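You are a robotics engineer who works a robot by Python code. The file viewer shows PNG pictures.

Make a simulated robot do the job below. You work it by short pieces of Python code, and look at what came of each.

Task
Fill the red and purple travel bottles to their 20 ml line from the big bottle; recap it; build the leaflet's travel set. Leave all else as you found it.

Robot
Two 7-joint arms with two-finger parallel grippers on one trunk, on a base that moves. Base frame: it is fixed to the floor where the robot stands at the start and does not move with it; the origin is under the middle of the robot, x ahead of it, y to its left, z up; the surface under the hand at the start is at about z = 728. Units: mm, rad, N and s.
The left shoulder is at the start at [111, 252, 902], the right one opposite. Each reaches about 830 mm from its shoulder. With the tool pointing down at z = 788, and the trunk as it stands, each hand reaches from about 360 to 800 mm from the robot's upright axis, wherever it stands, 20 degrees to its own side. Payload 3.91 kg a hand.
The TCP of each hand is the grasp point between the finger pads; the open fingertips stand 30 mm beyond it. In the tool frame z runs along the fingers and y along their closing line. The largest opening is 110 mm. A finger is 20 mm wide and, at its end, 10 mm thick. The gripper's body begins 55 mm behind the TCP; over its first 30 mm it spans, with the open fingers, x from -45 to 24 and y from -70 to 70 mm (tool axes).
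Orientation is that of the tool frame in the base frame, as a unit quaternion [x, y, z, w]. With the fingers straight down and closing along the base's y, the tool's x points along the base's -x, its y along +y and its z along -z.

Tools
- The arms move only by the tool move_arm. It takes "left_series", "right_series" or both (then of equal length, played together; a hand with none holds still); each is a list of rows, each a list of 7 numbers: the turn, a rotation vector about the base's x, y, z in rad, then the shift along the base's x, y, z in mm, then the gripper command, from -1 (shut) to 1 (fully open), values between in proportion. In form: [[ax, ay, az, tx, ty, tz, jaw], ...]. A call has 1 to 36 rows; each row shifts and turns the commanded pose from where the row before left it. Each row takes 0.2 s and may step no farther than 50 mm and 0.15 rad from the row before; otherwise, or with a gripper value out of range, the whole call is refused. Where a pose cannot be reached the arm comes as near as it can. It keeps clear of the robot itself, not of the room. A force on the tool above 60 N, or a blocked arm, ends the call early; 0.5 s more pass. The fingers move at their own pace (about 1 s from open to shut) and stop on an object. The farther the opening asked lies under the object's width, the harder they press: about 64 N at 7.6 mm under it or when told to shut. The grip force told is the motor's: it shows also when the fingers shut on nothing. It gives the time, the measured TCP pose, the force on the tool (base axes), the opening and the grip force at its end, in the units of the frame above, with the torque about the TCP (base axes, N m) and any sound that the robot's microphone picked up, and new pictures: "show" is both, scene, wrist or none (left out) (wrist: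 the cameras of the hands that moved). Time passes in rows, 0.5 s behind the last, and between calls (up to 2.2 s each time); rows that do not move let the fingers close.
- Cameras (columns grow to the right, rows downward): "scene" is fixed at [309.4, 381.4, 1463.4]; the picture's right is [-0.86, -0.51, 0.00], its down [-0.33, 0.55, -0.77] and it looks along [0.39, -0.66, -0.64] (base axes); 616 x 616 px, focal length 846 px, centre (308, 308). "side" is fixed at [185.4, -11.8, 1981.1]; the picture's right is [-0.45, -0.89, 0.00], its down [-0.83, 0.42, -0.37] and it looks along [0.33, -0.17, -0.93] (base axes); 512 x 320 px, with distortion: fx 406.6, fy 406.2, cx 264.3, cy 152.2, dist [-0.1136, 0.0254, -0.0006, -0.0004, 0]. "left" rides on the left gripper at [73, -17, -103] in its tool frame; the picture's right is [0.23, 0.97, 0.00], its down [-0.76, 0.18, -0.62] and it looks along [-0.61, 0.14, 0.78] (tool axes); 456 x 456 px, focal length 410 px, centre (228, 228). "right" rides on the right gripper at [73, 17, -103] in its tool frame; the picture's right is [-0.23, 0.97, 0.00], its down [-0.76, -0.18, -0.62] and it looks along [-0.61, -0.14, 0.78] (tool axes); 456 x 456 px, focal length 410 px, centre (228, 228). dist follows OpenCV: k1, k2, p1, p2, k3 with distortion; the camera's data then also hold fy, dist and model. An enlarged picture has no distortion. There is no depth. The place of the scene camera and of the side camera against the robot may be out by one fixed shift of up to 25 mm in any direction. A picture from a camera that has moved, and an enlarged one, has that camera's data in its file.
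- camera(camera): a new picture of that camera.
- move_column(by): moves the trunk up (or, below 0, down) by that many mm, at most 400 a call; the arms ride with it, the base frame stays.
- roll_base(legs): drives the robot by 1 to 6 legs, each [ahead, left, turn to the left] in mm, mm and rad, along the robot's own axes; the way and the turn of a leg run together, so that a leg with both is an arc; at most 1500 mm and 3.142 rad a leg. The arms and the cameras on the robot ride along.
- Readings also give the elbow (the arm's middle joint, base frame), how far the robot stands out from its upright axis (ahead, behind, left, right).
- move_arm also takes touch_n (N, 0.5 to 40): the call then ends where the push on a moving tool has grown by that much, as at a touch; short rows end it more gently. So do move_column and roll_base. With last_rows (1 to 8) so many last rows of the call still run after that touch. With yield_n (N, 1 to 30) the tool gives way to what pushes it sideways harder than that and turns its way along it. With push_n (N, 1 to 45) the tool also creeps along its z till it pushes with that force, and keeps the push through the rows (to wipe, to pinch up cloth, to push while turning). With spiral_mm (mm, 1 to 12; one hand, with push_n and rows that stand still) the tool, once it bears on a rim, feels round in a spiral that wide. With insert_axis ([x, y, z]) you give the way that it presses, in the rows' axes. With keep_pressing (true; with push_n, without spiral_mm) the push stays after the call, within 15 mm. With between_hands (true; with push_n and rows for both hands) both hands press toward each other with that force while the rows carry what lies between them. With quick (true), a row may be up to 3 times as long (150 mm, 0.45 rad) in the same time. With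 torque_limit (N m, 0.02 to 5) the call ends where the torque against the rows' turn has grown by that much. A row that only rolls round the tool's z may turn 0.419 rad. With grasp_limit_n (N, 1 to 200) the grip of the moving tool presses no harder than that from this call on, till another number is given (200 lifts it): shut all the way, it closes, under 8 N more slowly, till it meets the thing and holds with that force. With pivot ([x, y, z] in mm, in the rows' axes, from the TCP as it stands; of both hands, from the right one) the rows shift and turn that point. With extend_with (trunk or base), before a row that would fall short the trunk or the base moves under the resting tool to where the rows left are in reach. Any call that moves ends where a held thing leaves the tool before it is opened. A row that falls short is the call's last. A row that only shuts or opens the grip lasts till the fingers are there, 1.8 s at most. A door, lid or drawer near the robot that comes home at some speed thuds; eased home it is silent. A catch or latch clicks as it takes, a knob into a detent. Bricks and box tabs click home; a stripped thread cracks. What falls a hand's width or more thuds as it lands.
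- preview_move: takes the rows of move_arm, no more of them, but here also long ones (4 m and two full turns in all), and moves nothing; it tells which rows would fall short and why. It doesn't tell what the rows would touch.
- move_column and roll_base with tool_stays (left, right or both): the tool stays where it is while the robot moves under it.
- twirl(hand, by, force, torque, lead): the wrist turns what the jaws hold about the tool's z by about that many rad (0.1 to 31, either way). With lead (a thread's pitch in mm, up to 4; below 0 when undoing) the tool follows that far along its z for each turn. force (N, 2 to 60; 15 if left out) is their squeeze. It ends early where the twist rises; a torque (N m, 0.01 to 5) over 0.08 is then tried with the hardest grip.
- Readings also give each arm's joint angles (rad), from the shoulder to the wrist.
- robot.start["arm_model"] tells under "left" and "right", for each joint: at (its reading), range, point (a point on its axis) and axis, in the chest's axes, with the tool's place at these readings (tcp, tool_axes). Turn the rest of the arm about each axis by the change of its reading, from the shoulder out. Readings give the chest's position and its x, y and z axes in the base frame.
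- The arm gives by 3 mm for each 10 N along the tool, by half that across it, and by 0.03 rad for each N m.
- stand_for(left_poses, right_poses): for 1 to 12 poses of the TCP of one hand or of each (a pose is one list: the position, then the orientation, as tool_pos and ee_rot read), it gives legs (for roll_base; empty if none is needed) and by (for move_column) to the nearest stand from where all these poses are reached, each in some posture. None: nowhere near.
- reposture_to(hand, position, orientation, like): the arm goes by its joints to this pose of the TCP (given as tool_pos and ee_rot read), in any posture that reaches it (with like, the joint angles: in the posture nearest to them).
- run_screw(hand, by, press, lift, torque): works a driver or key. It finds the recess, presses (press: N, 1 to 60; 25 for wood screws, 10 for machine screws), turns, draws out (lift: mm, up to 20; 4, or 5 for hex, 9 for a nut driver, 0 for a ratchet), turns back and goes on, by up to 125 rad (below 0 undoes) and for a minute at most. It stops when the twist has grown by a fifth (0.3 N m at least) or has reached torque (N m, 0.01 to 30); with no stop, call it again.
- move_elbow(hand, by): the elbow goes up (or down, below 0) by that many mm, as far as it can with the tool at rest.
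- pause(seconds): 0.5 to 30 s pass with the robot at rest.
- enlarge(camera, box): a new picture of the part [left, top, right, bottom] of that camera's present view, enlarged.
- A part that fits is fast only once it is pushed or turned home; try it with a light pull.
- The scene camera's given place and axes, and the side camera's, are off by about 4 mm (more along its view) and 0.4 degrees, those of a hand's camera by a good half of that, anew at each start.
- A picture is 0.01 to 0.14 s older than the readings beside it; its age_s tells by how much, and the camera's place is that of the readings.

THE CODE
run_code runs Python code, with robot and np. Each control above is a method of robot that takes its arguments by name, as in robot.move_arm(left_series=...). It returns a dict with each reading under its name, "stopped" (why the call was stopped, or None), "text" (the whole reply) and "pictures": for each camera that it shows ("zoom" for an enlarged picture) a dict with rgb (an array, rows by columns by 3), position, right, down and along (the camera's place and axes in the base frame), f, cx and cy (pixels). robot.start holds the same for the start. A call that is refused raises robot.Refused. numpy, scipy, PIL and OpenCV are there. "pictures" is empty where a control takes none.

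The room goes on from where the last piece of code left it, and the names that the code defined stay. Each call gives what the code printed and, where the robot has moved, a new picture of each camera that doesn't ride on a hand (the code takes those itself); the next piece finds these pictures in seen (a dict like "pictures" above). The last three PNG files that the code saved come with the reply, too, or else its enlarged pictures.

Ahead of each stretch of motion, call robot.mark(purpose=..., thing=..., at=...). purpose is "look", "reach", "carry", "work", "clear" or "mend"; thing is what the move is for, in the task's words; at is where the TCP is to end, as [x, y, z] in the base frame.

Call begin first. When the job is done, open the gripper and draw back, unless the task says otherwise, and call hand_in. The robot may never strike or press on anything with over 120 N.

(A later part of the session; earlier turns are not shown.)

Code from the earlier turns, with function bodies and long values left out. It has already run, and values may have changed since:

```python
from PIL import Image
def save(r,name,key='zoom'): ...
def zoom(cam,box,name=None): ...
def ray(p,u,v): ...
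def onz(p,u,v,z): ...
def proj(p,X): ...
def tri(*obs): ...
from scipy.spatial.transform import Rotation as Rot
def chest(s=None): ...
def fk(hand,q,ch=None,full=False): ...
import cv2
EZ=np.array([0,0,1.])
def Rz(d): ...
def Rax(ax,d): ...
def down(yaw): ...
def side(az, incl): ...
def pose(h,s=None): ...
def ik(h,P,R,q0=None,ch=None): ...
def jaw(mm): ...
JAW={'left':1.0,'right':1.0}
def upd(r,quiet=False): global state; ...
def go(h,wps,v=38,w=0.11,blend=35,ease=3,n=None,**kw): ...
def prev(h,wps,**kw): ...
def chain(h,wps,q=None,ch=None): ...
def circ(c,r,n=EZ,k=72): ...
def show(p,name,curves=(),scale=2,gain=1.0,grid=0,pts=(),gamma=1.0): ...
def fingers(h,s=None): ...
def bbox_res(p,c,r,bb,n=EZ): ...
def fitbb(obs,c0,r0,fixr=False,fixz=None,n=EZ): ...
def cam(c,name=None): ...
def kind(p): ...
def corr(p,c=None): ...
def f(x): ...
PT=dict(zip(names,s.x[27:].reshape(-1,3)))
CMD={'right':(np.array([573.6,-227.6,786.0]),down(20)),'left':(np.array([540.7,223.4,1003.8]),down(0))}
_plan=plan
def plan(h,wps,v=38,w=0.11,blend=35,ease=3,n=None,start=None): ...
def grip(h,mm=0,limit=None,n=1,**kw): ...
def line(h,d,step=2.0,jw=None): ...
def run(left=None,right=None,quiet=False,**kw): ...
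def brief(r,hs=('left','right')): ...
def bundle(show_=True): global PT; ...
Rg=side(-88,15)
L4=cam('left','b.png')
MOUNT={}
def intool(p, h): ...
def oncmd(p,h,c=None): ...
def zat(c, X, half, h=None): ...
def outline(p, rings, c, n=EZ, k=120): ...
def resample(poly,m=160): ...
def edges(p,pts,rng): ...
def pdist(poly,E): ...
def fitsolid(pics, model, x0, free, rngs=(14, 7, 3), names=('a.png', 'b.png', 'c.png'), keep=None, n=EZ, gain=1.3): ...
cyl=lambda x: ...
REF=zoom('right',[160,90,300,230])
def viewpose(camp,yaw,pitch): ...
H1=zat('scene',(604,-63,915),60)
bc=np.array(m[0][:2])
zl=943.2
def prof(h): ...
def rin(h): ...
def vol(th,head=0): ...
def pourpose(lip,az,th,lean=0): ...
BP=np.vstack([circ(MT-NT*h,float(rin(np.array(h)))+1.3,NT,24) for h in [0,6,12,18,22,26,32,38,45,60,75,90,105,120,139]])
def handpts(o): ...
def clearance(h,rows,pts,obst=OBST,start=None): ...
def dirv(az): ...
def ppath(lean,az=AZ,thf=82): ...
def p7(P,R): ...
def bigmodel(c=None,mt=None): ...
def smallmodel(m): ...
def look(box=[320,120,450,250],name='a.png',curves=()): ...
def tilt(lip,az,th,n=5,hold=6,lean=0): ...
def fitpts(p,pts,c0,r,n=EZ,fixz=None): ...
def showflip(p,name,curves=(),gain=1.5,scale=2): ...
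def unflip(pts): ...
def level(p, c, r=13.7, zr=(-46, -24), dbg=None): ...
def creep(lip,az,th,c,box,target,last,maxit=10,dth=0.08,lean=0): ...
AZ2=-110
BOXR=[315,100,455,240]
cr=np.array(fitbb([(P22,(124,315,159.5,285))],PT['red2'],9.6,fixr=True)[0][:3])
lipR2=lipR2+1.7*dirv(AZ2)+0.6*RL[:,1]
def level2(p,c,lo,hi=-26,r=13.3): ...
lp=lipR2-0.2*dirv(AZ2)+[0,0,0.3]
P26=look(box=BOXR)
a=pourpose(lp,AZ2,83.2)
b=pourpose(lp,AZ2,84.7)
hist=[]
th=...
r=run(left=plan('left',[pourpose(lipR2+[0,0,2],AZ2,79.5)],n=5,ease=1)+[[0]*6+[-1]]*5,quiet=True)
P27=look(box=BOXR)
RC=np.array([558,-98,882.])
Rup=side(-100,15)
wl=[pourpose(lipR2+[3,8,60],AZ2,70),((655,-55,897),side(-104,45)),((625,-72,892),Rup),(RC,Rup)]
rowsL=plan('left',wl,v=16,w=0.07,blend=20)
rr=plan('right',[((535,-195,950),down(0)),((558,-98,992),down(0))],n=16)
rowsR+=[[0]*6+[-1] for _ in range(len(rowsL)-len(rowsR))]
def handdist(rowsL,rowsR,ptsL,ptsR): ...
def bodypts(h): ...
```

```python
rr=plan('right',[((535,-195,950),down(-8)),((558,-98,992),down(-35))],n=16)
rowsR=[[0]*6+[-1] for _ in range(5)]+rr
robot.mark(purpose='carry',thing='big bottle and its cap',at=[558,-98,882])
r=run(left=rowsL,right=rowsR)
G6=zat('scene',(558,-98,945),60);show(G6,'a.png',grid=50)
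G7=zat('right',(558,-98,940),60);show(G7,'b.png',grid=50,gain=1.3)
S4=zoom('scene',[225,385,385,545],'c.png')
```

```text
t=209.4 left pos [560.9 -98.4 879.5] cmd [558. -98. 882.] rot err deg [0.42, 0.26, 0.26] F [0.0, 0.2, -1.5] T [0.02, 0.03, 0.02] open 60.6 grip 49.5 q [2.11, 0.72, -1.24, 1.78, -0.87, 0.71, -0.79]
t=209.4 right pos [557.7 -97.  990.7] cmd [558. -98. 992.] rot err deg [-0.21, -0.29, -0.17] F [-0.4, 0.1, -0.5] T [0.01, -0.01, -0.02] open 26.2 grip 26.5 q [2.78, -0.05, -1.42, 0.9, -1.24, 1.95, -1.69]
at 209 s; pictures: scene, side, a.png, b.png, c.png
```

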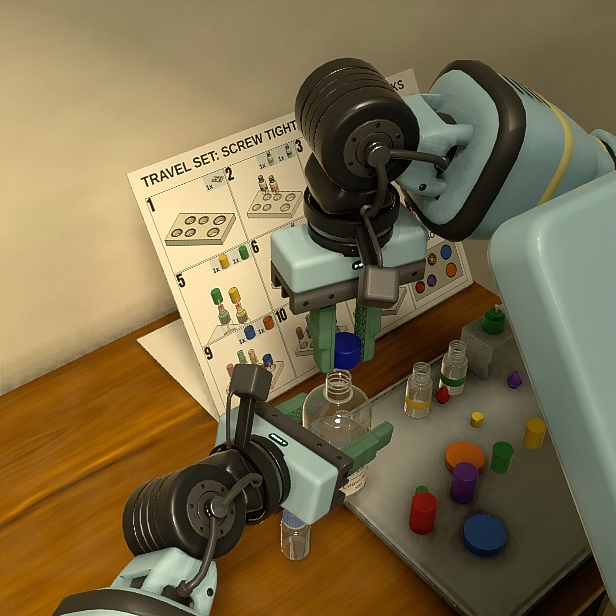

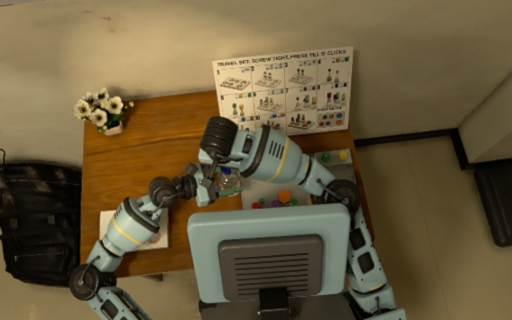

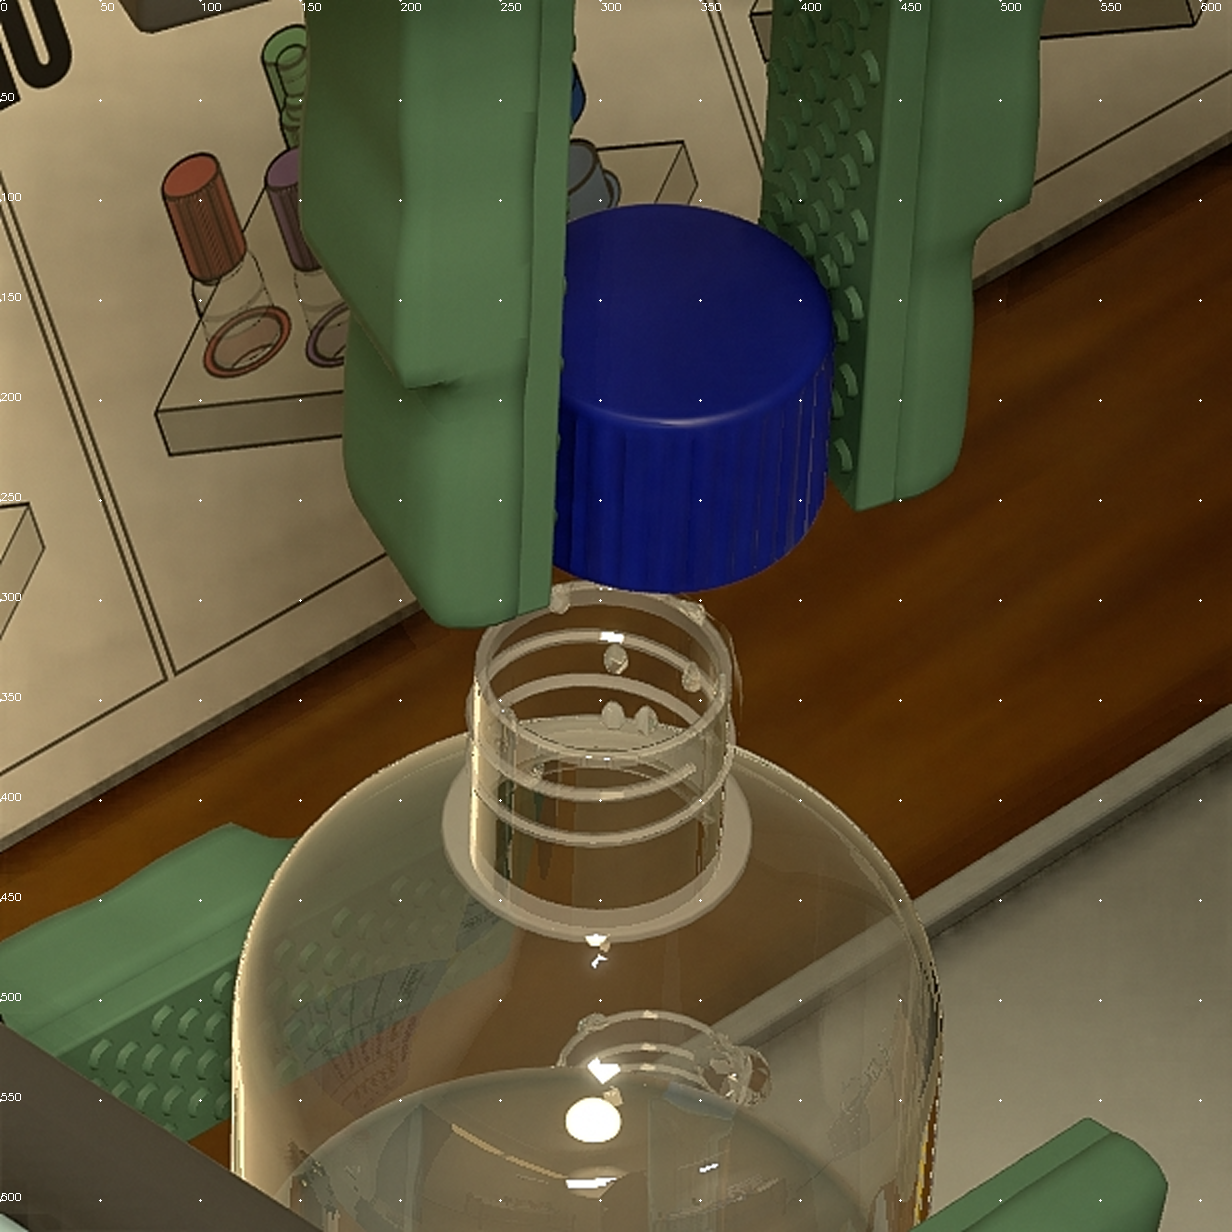

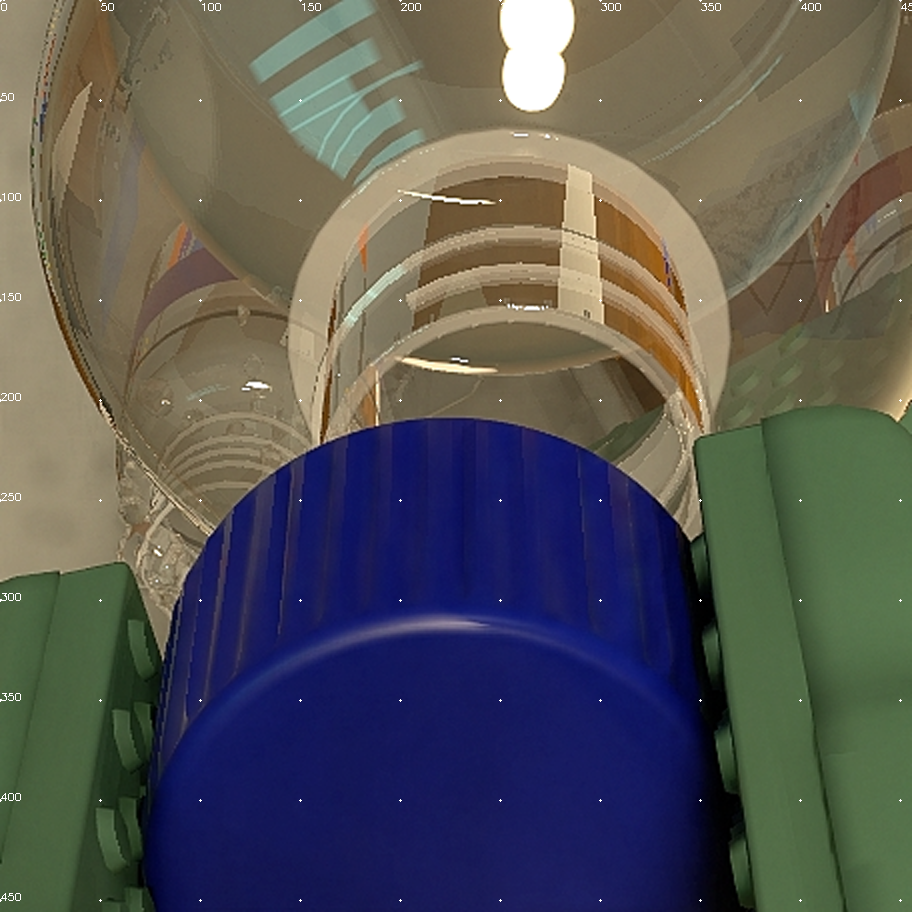

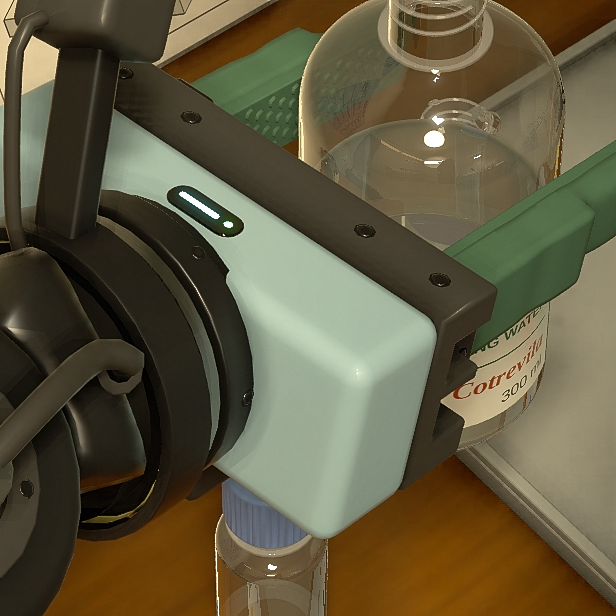

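```python
m=np.array(fitbb([(G6,(236.5,366.5,290,382))],[558,-98,941],10.8,fixz=941)[0]);print('mouth scene',m)
for h in(79,80,81,82,83): print(h,proj(G6,circ(m[:3]-[0,0,h],29.8))[:,1].min())
for h in(65,66,67): print(h,proj(H1,circ(np.array([*bc,zl-h]),29.8))[:,1].min())
PR,RR=CMD['right']
for zt in(976,978,980):
    k=fitbb([(G6,(None,417.5,102,None))],[558,-98,zt],13.6,fixr=True,fixz=zt)[0];print(zt,np.array(k[:3])-m[:3],proj(G6,circ(np.array(k[:3])-[0,0,18.2],13.7))[:,1].max())
for rr_ in(12.8,13,13.3):
    col=np.array(fitbb([(G7,(144,366,64,None))],[558,-98,925],rr_,fixr=True)[0][:3]);print(rr_,RR.T@(col-PR),proj(G7,circ(col+[0,0,17.3],10.8))[:,1].min())
print(fitbb([(G6,(221.5,376,None,471.5))],[558,-98,923],13,fixz=923.5))
x=fitsolid([G7],cyl,[*(PR+RR@[-1.5,-0.5,13.5]),13.7,18.2],[0,1],rngs=(7,3));print(RR.T@(x[:3]-PR))
```

```text
mouth scene [558.2 -95.3 941.   10.9]
79 528.2991427165198
80 532.0263658161458
81 535.7476089092664
82 539.4628863759494
83 543.172212550193
65 341.53497271049696
66 345.364881319599
67 349.18852706077007
976 [-1.  -7.2 35. ] 296.66124821933755
978 [-2.  -5.1 37. ] 297.49687495439133
980 [-2.9 -3.1 39. ] 298.33968127814916
12.8 [-0.8  2.9 67.1] 144.6498351796738
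13 [-2.   2.7 69.8] 145.13968982045049
13.3 [-3.7  2.3 73.8] 145.85055607027226
([557.51, -94.09, 923.5, 13.07], [-0.0, -0.0, 0.0, 0.0])
fit [558.67, -99.64, 978.5, 13.7, 18.2] inliers 0.83
[-1.5 -1.  13.5]
at 209 s; pictures: a.png
```

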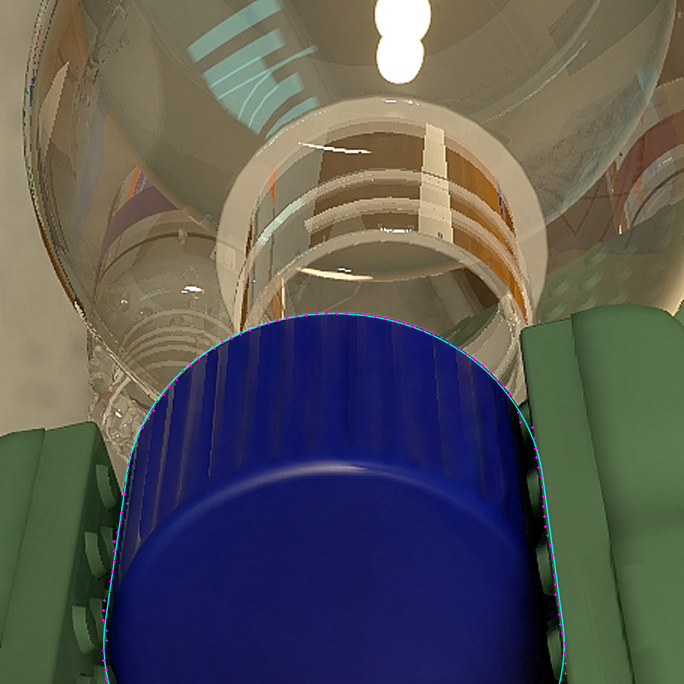

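```python
robot.mark(purpose='work',thing='big bottle cap',at=[560.5,-95,956])
r=go('right',[((560.4,-94.9,976),)],n=5)
G8=zat('scene',(558,-96,945),52);show(G8,'a.png',grid=50,scale=1)
r=run(right=line('right',[0,0,-20],2),touch_n=4)
G9=zat('scene',(558,-96,945),52);show(G9,'b.png',grid=50,scale=1)
```

```text
t=210.6 right pos [559.7 -94.2 976.3] cmd [560.4 -94.9 976. ] rot err deg [-0.21, -0.29, -0.17] F [0.5, -1.0, 0.6] T [0.01, 0.02, 0.0] open 26.2 grip 26.0 q [2.75, -0.04, -1.43, 0.94, -1.25, 1.93, -1.67]
  ! stopped in row 7 (right hand): the force on the tool changed by as much as was asked; the commanded pose now lies on the row's line, as far along as the tool got
t=212.5 right pos [560.4 -96.1 967.9] cmd [560.4 -94.9 968. ] rot err deg [-0.21, -0.29, -0.17] F [0.8, 0.2, 1.0] T [0.01, -0.02, 0.03] open 26.2 grip 26.4 q [2.74, -0.03, -1.43, 0.98, -1.26, 1.91, -1.65]
at 213 s; pictures: scene, side, a.png, b.png
```

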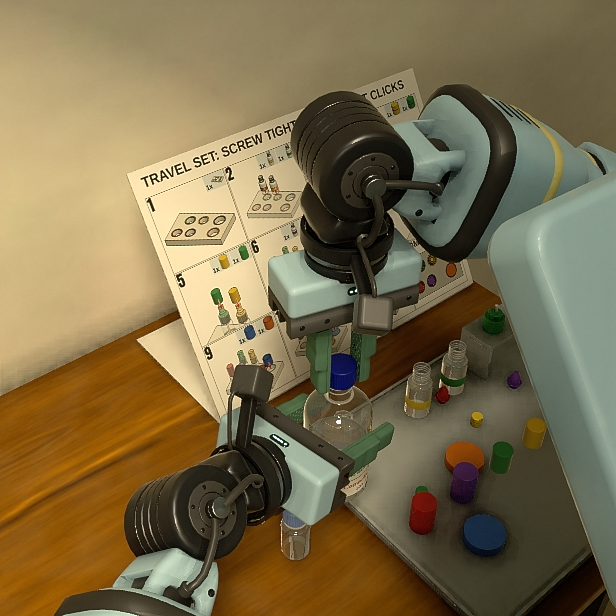

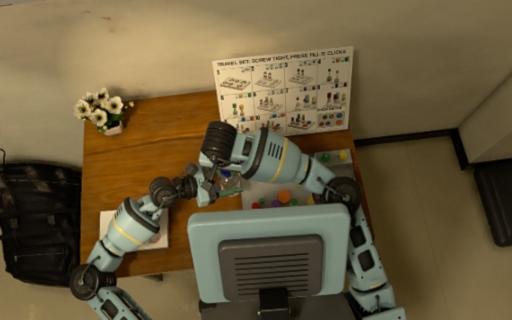

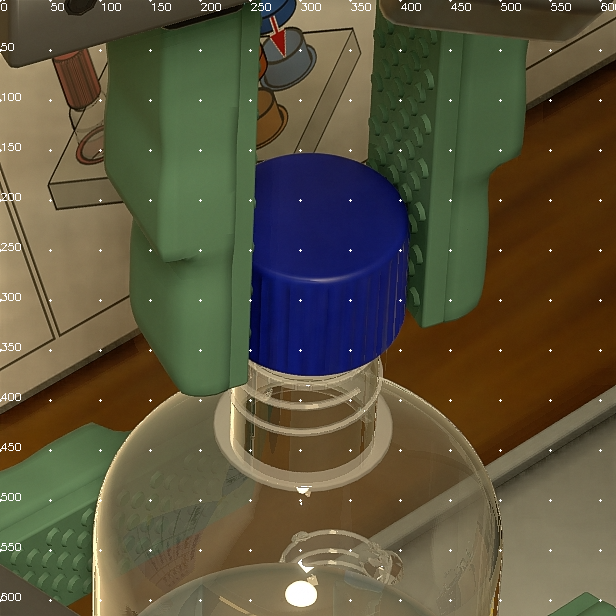

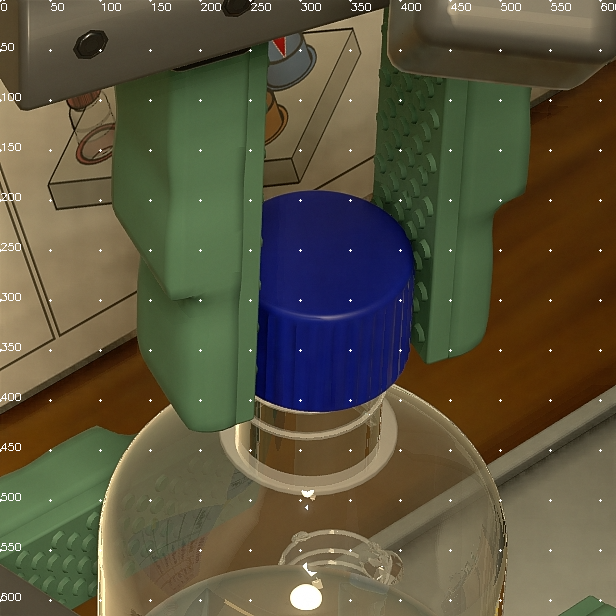

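```python
G10=oncmd(zoom('right',[160,90,300,230]),'right');show(G10,'a.png',grid=50,gain=1.3);show(REF,'b.png',grid=50,gain=1.3)
L7=oncmd(zoom('left',[200,0,400,200]),'left');show(L7,'c.png',grid=50,gain=1.3)
```

```text
at 213 s; pictures: a.png, b.png, c.png
```

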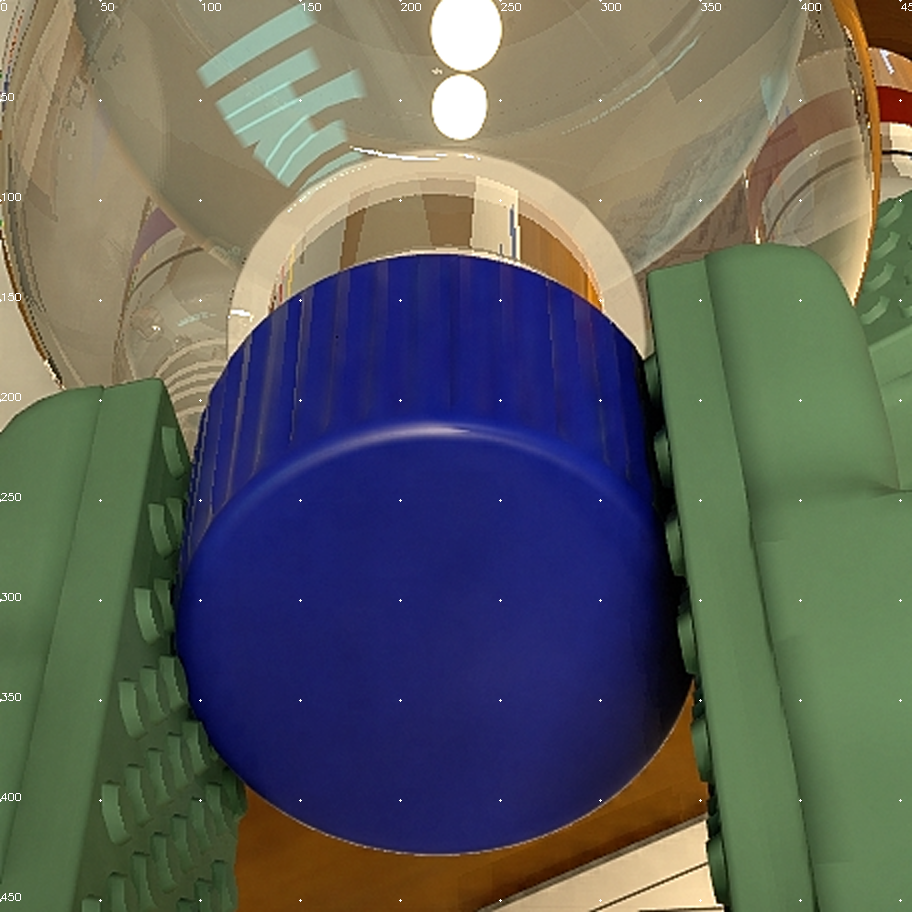

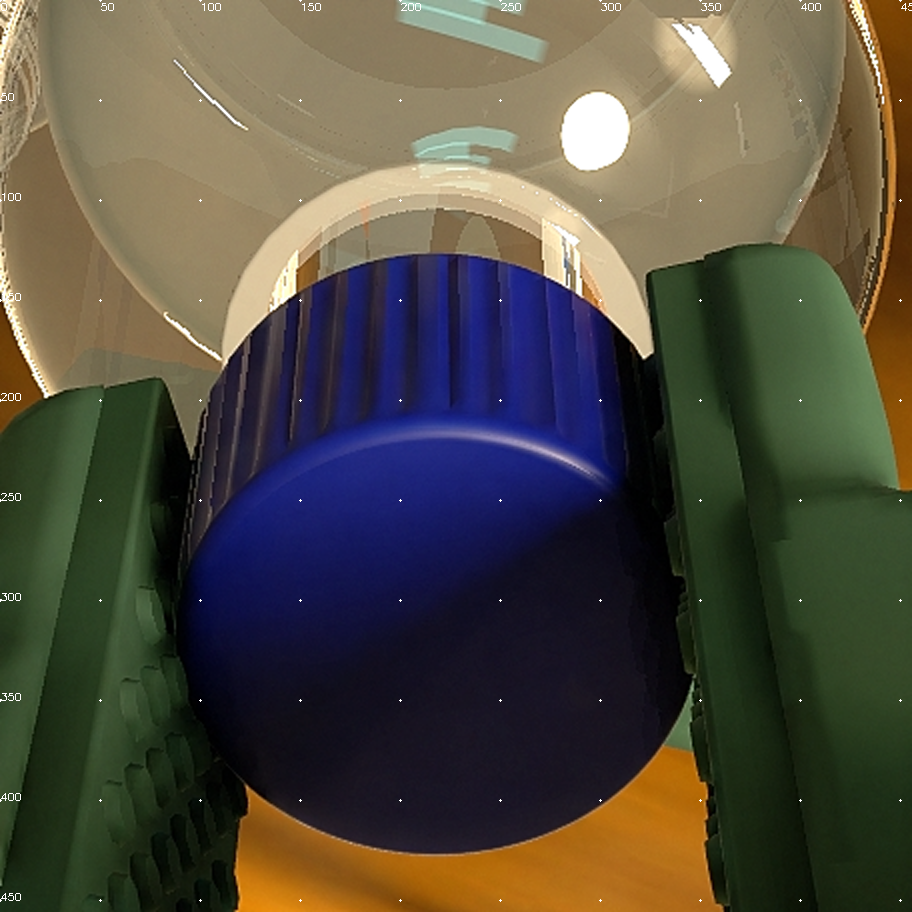

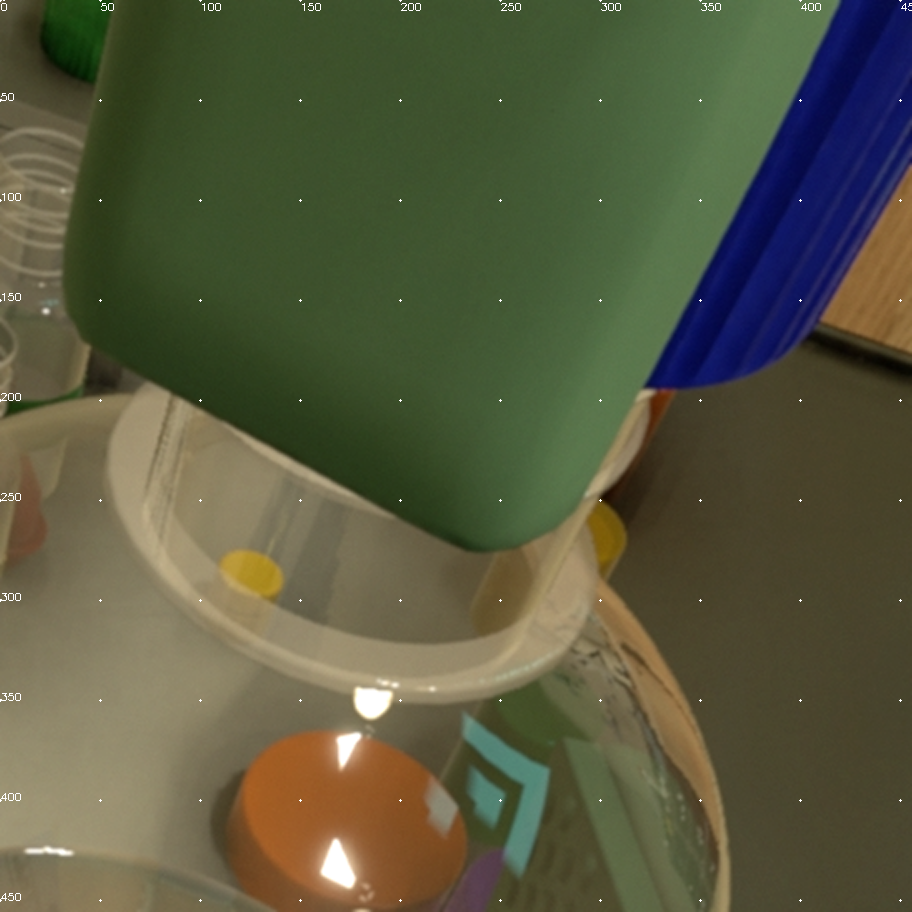

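```python
run(right=line('right',[0,0,-1.5],2),quiet=True)
r=upd(robot.twirl(hand='right',by=22,force=25,torque=0.5,lead=3),True);brief(r)
G11=zat('scene',(558,-96,940),52);show(G11,'a.png',grid=50,scale=1)
```

```text
! left_mean force: [-0.3, 0.11, -1.82]
  ! right_mean force: [0.61, -0.16, 0.22]
  ! fingers rolled: 12.13
  ! strokes: 6
  ! stopped: the twist at the wrist rose to the torque asked for
t=259.0 left pos [559.6 -98.8 879.7] cmd [558. -98. 882.] rot err deg [0.37, 0.28, -0.26] F [-0.5, -1.1, -2.4] T [0.05, -0.01, -0.02] open 60.6 grip 48.7 q [2.11, 0.72, -1.23, 1.78, -0.87, 0.71, -0.8]
t=259.0 right pos [561.6 -96.8 958.6] cmd [560.4 -94.9 966.5] rot err deg [-0.21, -0.22, -109.83] F [-0.1, -0.3, -0.1] T [0.0, 0.0, 0.01] open 41.3 grip 0.1 q [2.68, -0.03, -1.36, 1.0, -1.34, 1.94, 0.28]
at 259 s; pictures: scene, side, a.png
```

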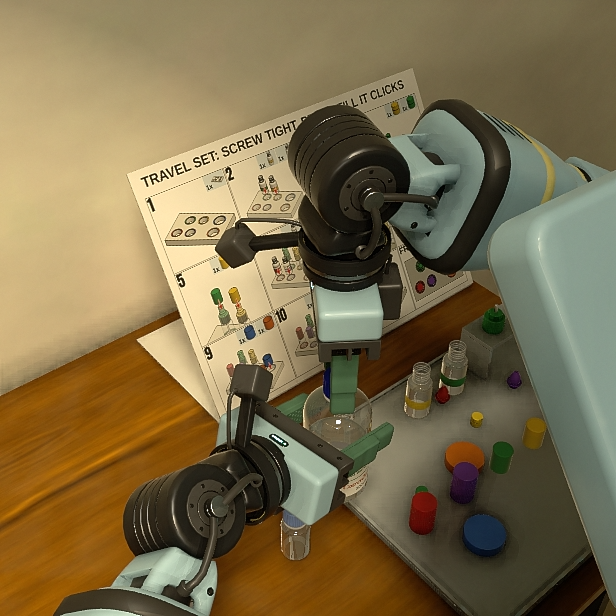

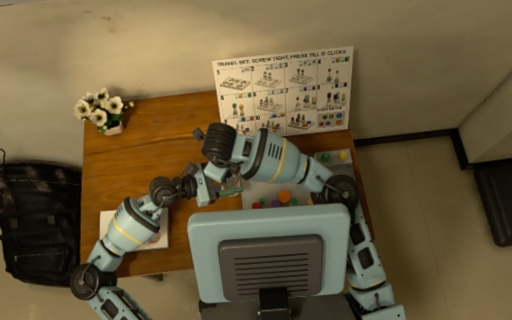

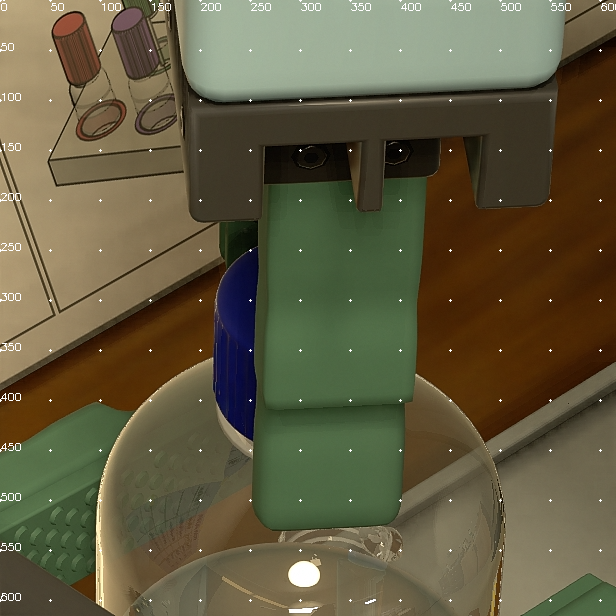

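```python
L8=cam('left');Image.fromarray(np.hstack([cv2.resize(L4['rgb'][0:200,190:400],None,fx=3,fy=3,interpolation=cv2.INTER_CUBIC),cv2.resize(L8['rgb'][0:200,190:400],None,fx=3,fy=3,interpolation=cv2.INTER_CUBIC)])).save('a.png')
G12=zoom('right',[160,90,300,230]);show(G12,'b.png',gain=1.3)
```

```text
at 259 s; pictures: a.png, b.png
```

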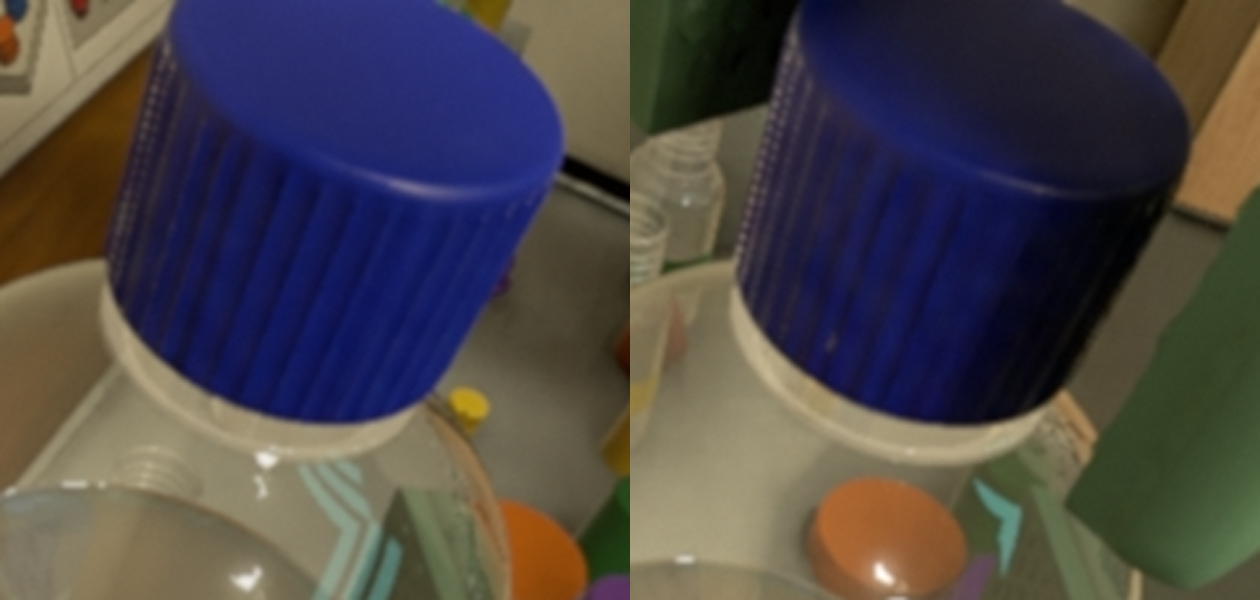

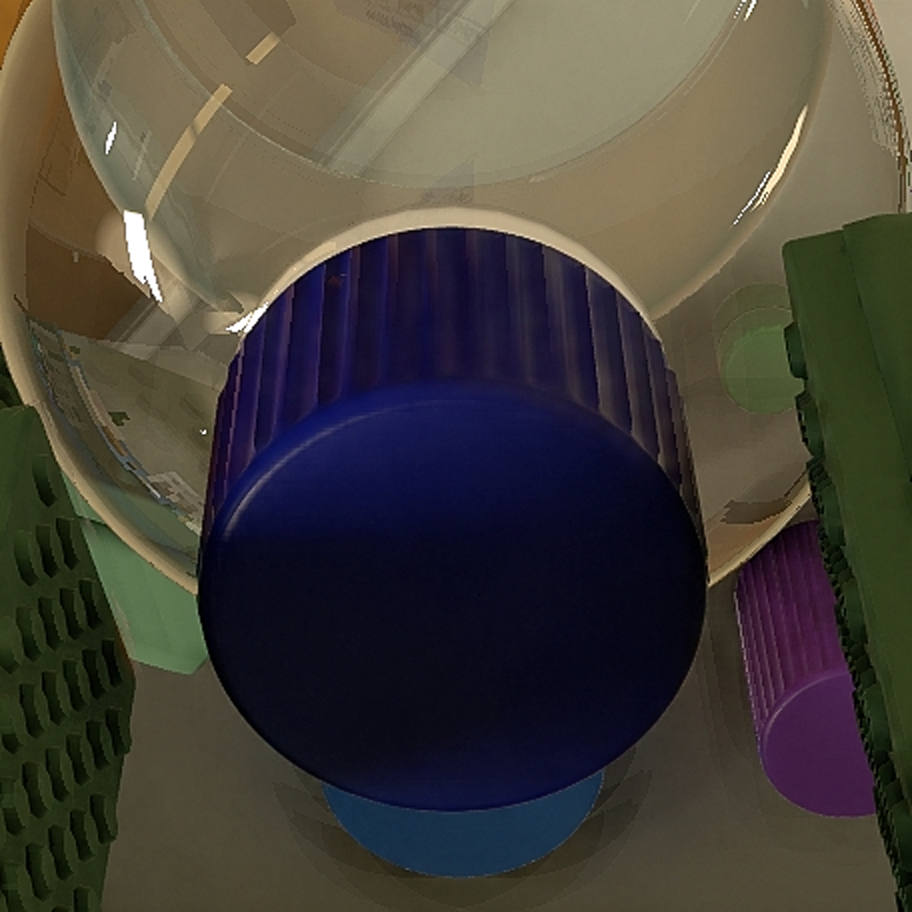

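```python
CMD['right']=(np.array([561.0,-96.0,958.6]),down(-144.8));JAW['right']=jaw(41)
r=grip('right',0,60,quiet=True)
r=run(right=[[0,0,-0.025,0,0,0,-1] for _ in range(12)],torque_limit=0.75)
print(r['left_ft_torque'],np.degrees(Rot.from_matrix(pose('right')[1]@down(-144.8).T).as_rotvec()))
```

```text
! stopped in row 4 (right hand): the torque grew by the amount asked; the commanded pose is now the measured one
t=261.1 right pos [559.  -94.2 957.2] cmd [561.  -96.  958.6] rot err deg [-0.43, 0.23, -0.03] F [0.4, -0.3, -0.1] T [0.01, 0.01, 0.28] open 25.5 grip 63.6 q [2.68, -0.03, -1.36, 1.0, -1.33, 1.94, 0.32]
[0.02, 0.01, -0.24] [-0.4  0.2 -2.3]
at 261 s; pictures: scene, side
```

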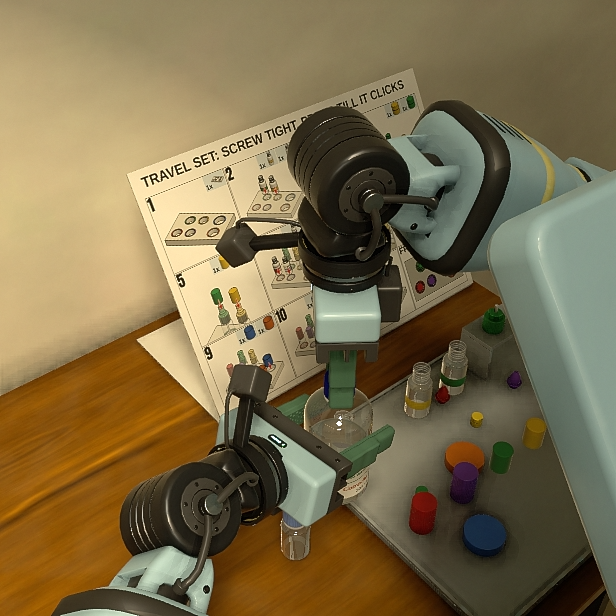

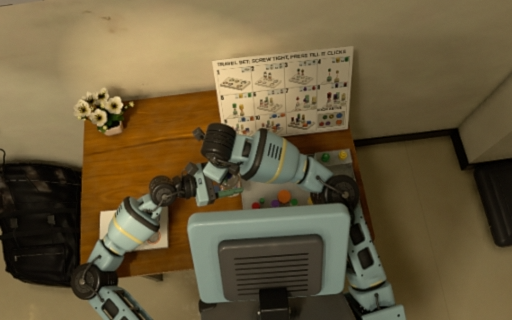

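```python
CMD['right']=(np.array([560.2,-95.3,958.0]),down(-147.1))
robot.mark(purpose='clear',thing='big bottle cap',at=[560,-95,995])
grip('right',44,quiet=True)
gpos=PT['yelm']+(PT['yelm']-PT['redm']);print(gpos)
rowsR=plan('right',[((560,-97,1000),),((540,-260,960),down(-120)),((gpos[0],gpos[1],872),down(-110))],v=36,blend=25)
rowsL=[[0]*6+[-1] for _ in range(4)]+plan('left',[((566,-96,892),),((722.5,-54.2,892),Rg),((722.5,-54.2,810),)],v=24,blend=20)
print(len(rowsR),len(rowsL));rowsR+=[[0]*6+[rowsR[-1][6]] for _ in range(len(rowsL)-len(rowsR))]
clearance('left',rowsL,np.vstack([BP,handpts(61)]))
print(handdist(rowsL,rowsR,np.vstack([BP,handpts(61),bodypts('left')]),np.vstack([handpts(44),bodypts('right')])))
robot.mark(purpose='carry',thing='big bottle',at=[722.5,-54.2,803])
r=run(left=rowsL,right=rowsR)
r=run(left=line('left',[0,0,-14],2),touch_n=4)
R9=cam('right','a.png')
```

```text
[ 533.3 -334.5  801.3]
13 18
{'b1': (7.0, 0), 'b2': (14.9, 17), 'rcap': (54.9, 0), 'pcap': (100.6, 3), 'gbut': (81.5, 0), 'redneck': (18.3, 9), 'redbody': (36.0, 17), 'purneck': (39.8, 4), 'purbody': (40.1, 3), 'yel': (136.7, 3)} zmin 731.5
[12, 14, 24, 19, 36, 62, 100, 122, 133, 153, 168, 181, 194, 205, 217, 228, 235, 237]
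t=265.8 left pos [724.6 -52.7 806.9] cmd [722.5 -54.2 810. ] rot err deg [0.4, 0.36, -1.14] F [-0.5, -0.3, -1.9] T [0.01, -0.04, -0.01] open 60.6 grip 49.1 q [1.98, 0.57, -1.12, 1.17, -0.82, 0.92, -1.15]
t=265.8 right pos [ 531.8 -335.2  873.2] cmd [ 533.3 -334.5  872. ] rot err deg [-0.63, -0.3, -0.36] F [0.1, 0.2, -0.9] T [0.01, -0.02, 0.04] open 44.0 grip 0.0 q [2.56, 0.63, -1.48, 1.51, -1.38, 1.84, -0.52]
  ! stopped in row 4 (left hand): the force on the tool changed by as much as was asked; the commanded pose now lies on the row's line, as far along as the tool got
t=267.1 left pos [723.  -53.8 803.4] cmd [722.5 -54.2 803.4] rot err deg [0.4, 0.23, -1.05] F [0.0, 0.0, 0.6] T [-0.03, -0.05, 0.02] open 60.6 grip 48.5 q [1.98, 0.57, -1.12, 1.18, -0.82, 0.91, -1.16]
at 267 s; pictures: scene, side, a.png
```

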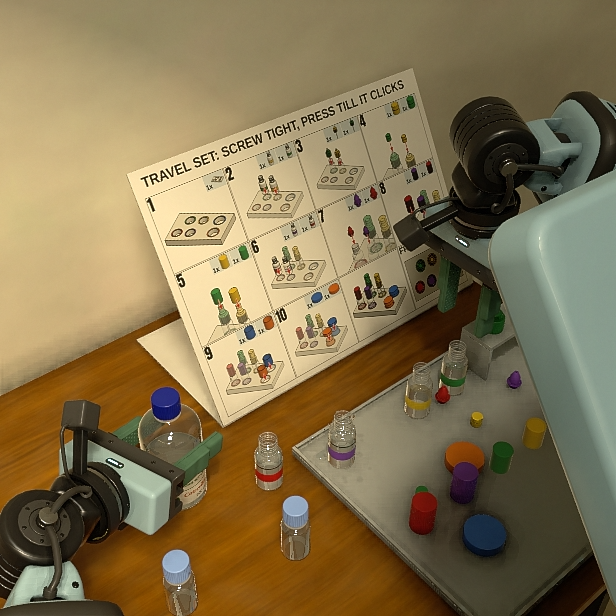

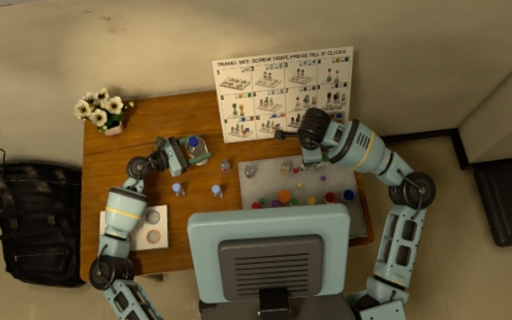

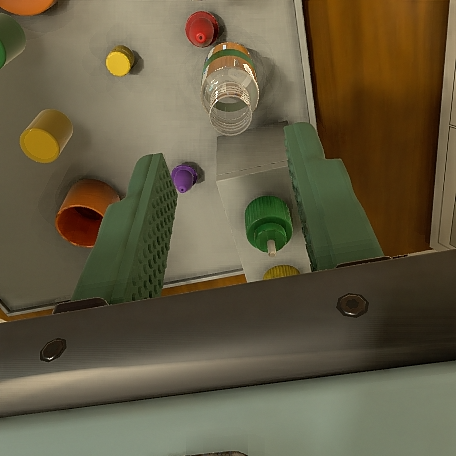

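```python
def syncrot(h): CMD[h]=(CMD[h][0],pose(h)[1])
syncrot('left');syncrot('right')
robot.mark(purpose='clear',thing='big bottle',at=[540,120,900])
grip('left',86,quiet=True)
r=go('left',[((720,-5,835),),((700,60,890),),((545,110,900),side(-97,8))],v=34,blend=30)
T1=corr(zoom('scene',[400,300,550,450]));show(T1,'a.png',grid=50)
T2=corr(zoom('scene',[400,410,560,570]));show(T2,'b.png',grid=50)
T3=zoom('right',[0,0,320,320]);show(T3,'c.png',grid=50,gain=1.2)
```

```text
t=270.7 left pos [544.5 107.8 898.8] cmd [545. 110. 900.] rot err deg [-0.11, 0.34, -0.16] F [-0.8, -0.1, 1.1] T [0.01, -0.01, 0.03] open 85.6 grip 0.0 q [1.75, 1.25, -0.85, 1.94, -0.45, 0.94, -1.15]
at 271 s; pictures: scene, side, a.png, b.png, c.png
```

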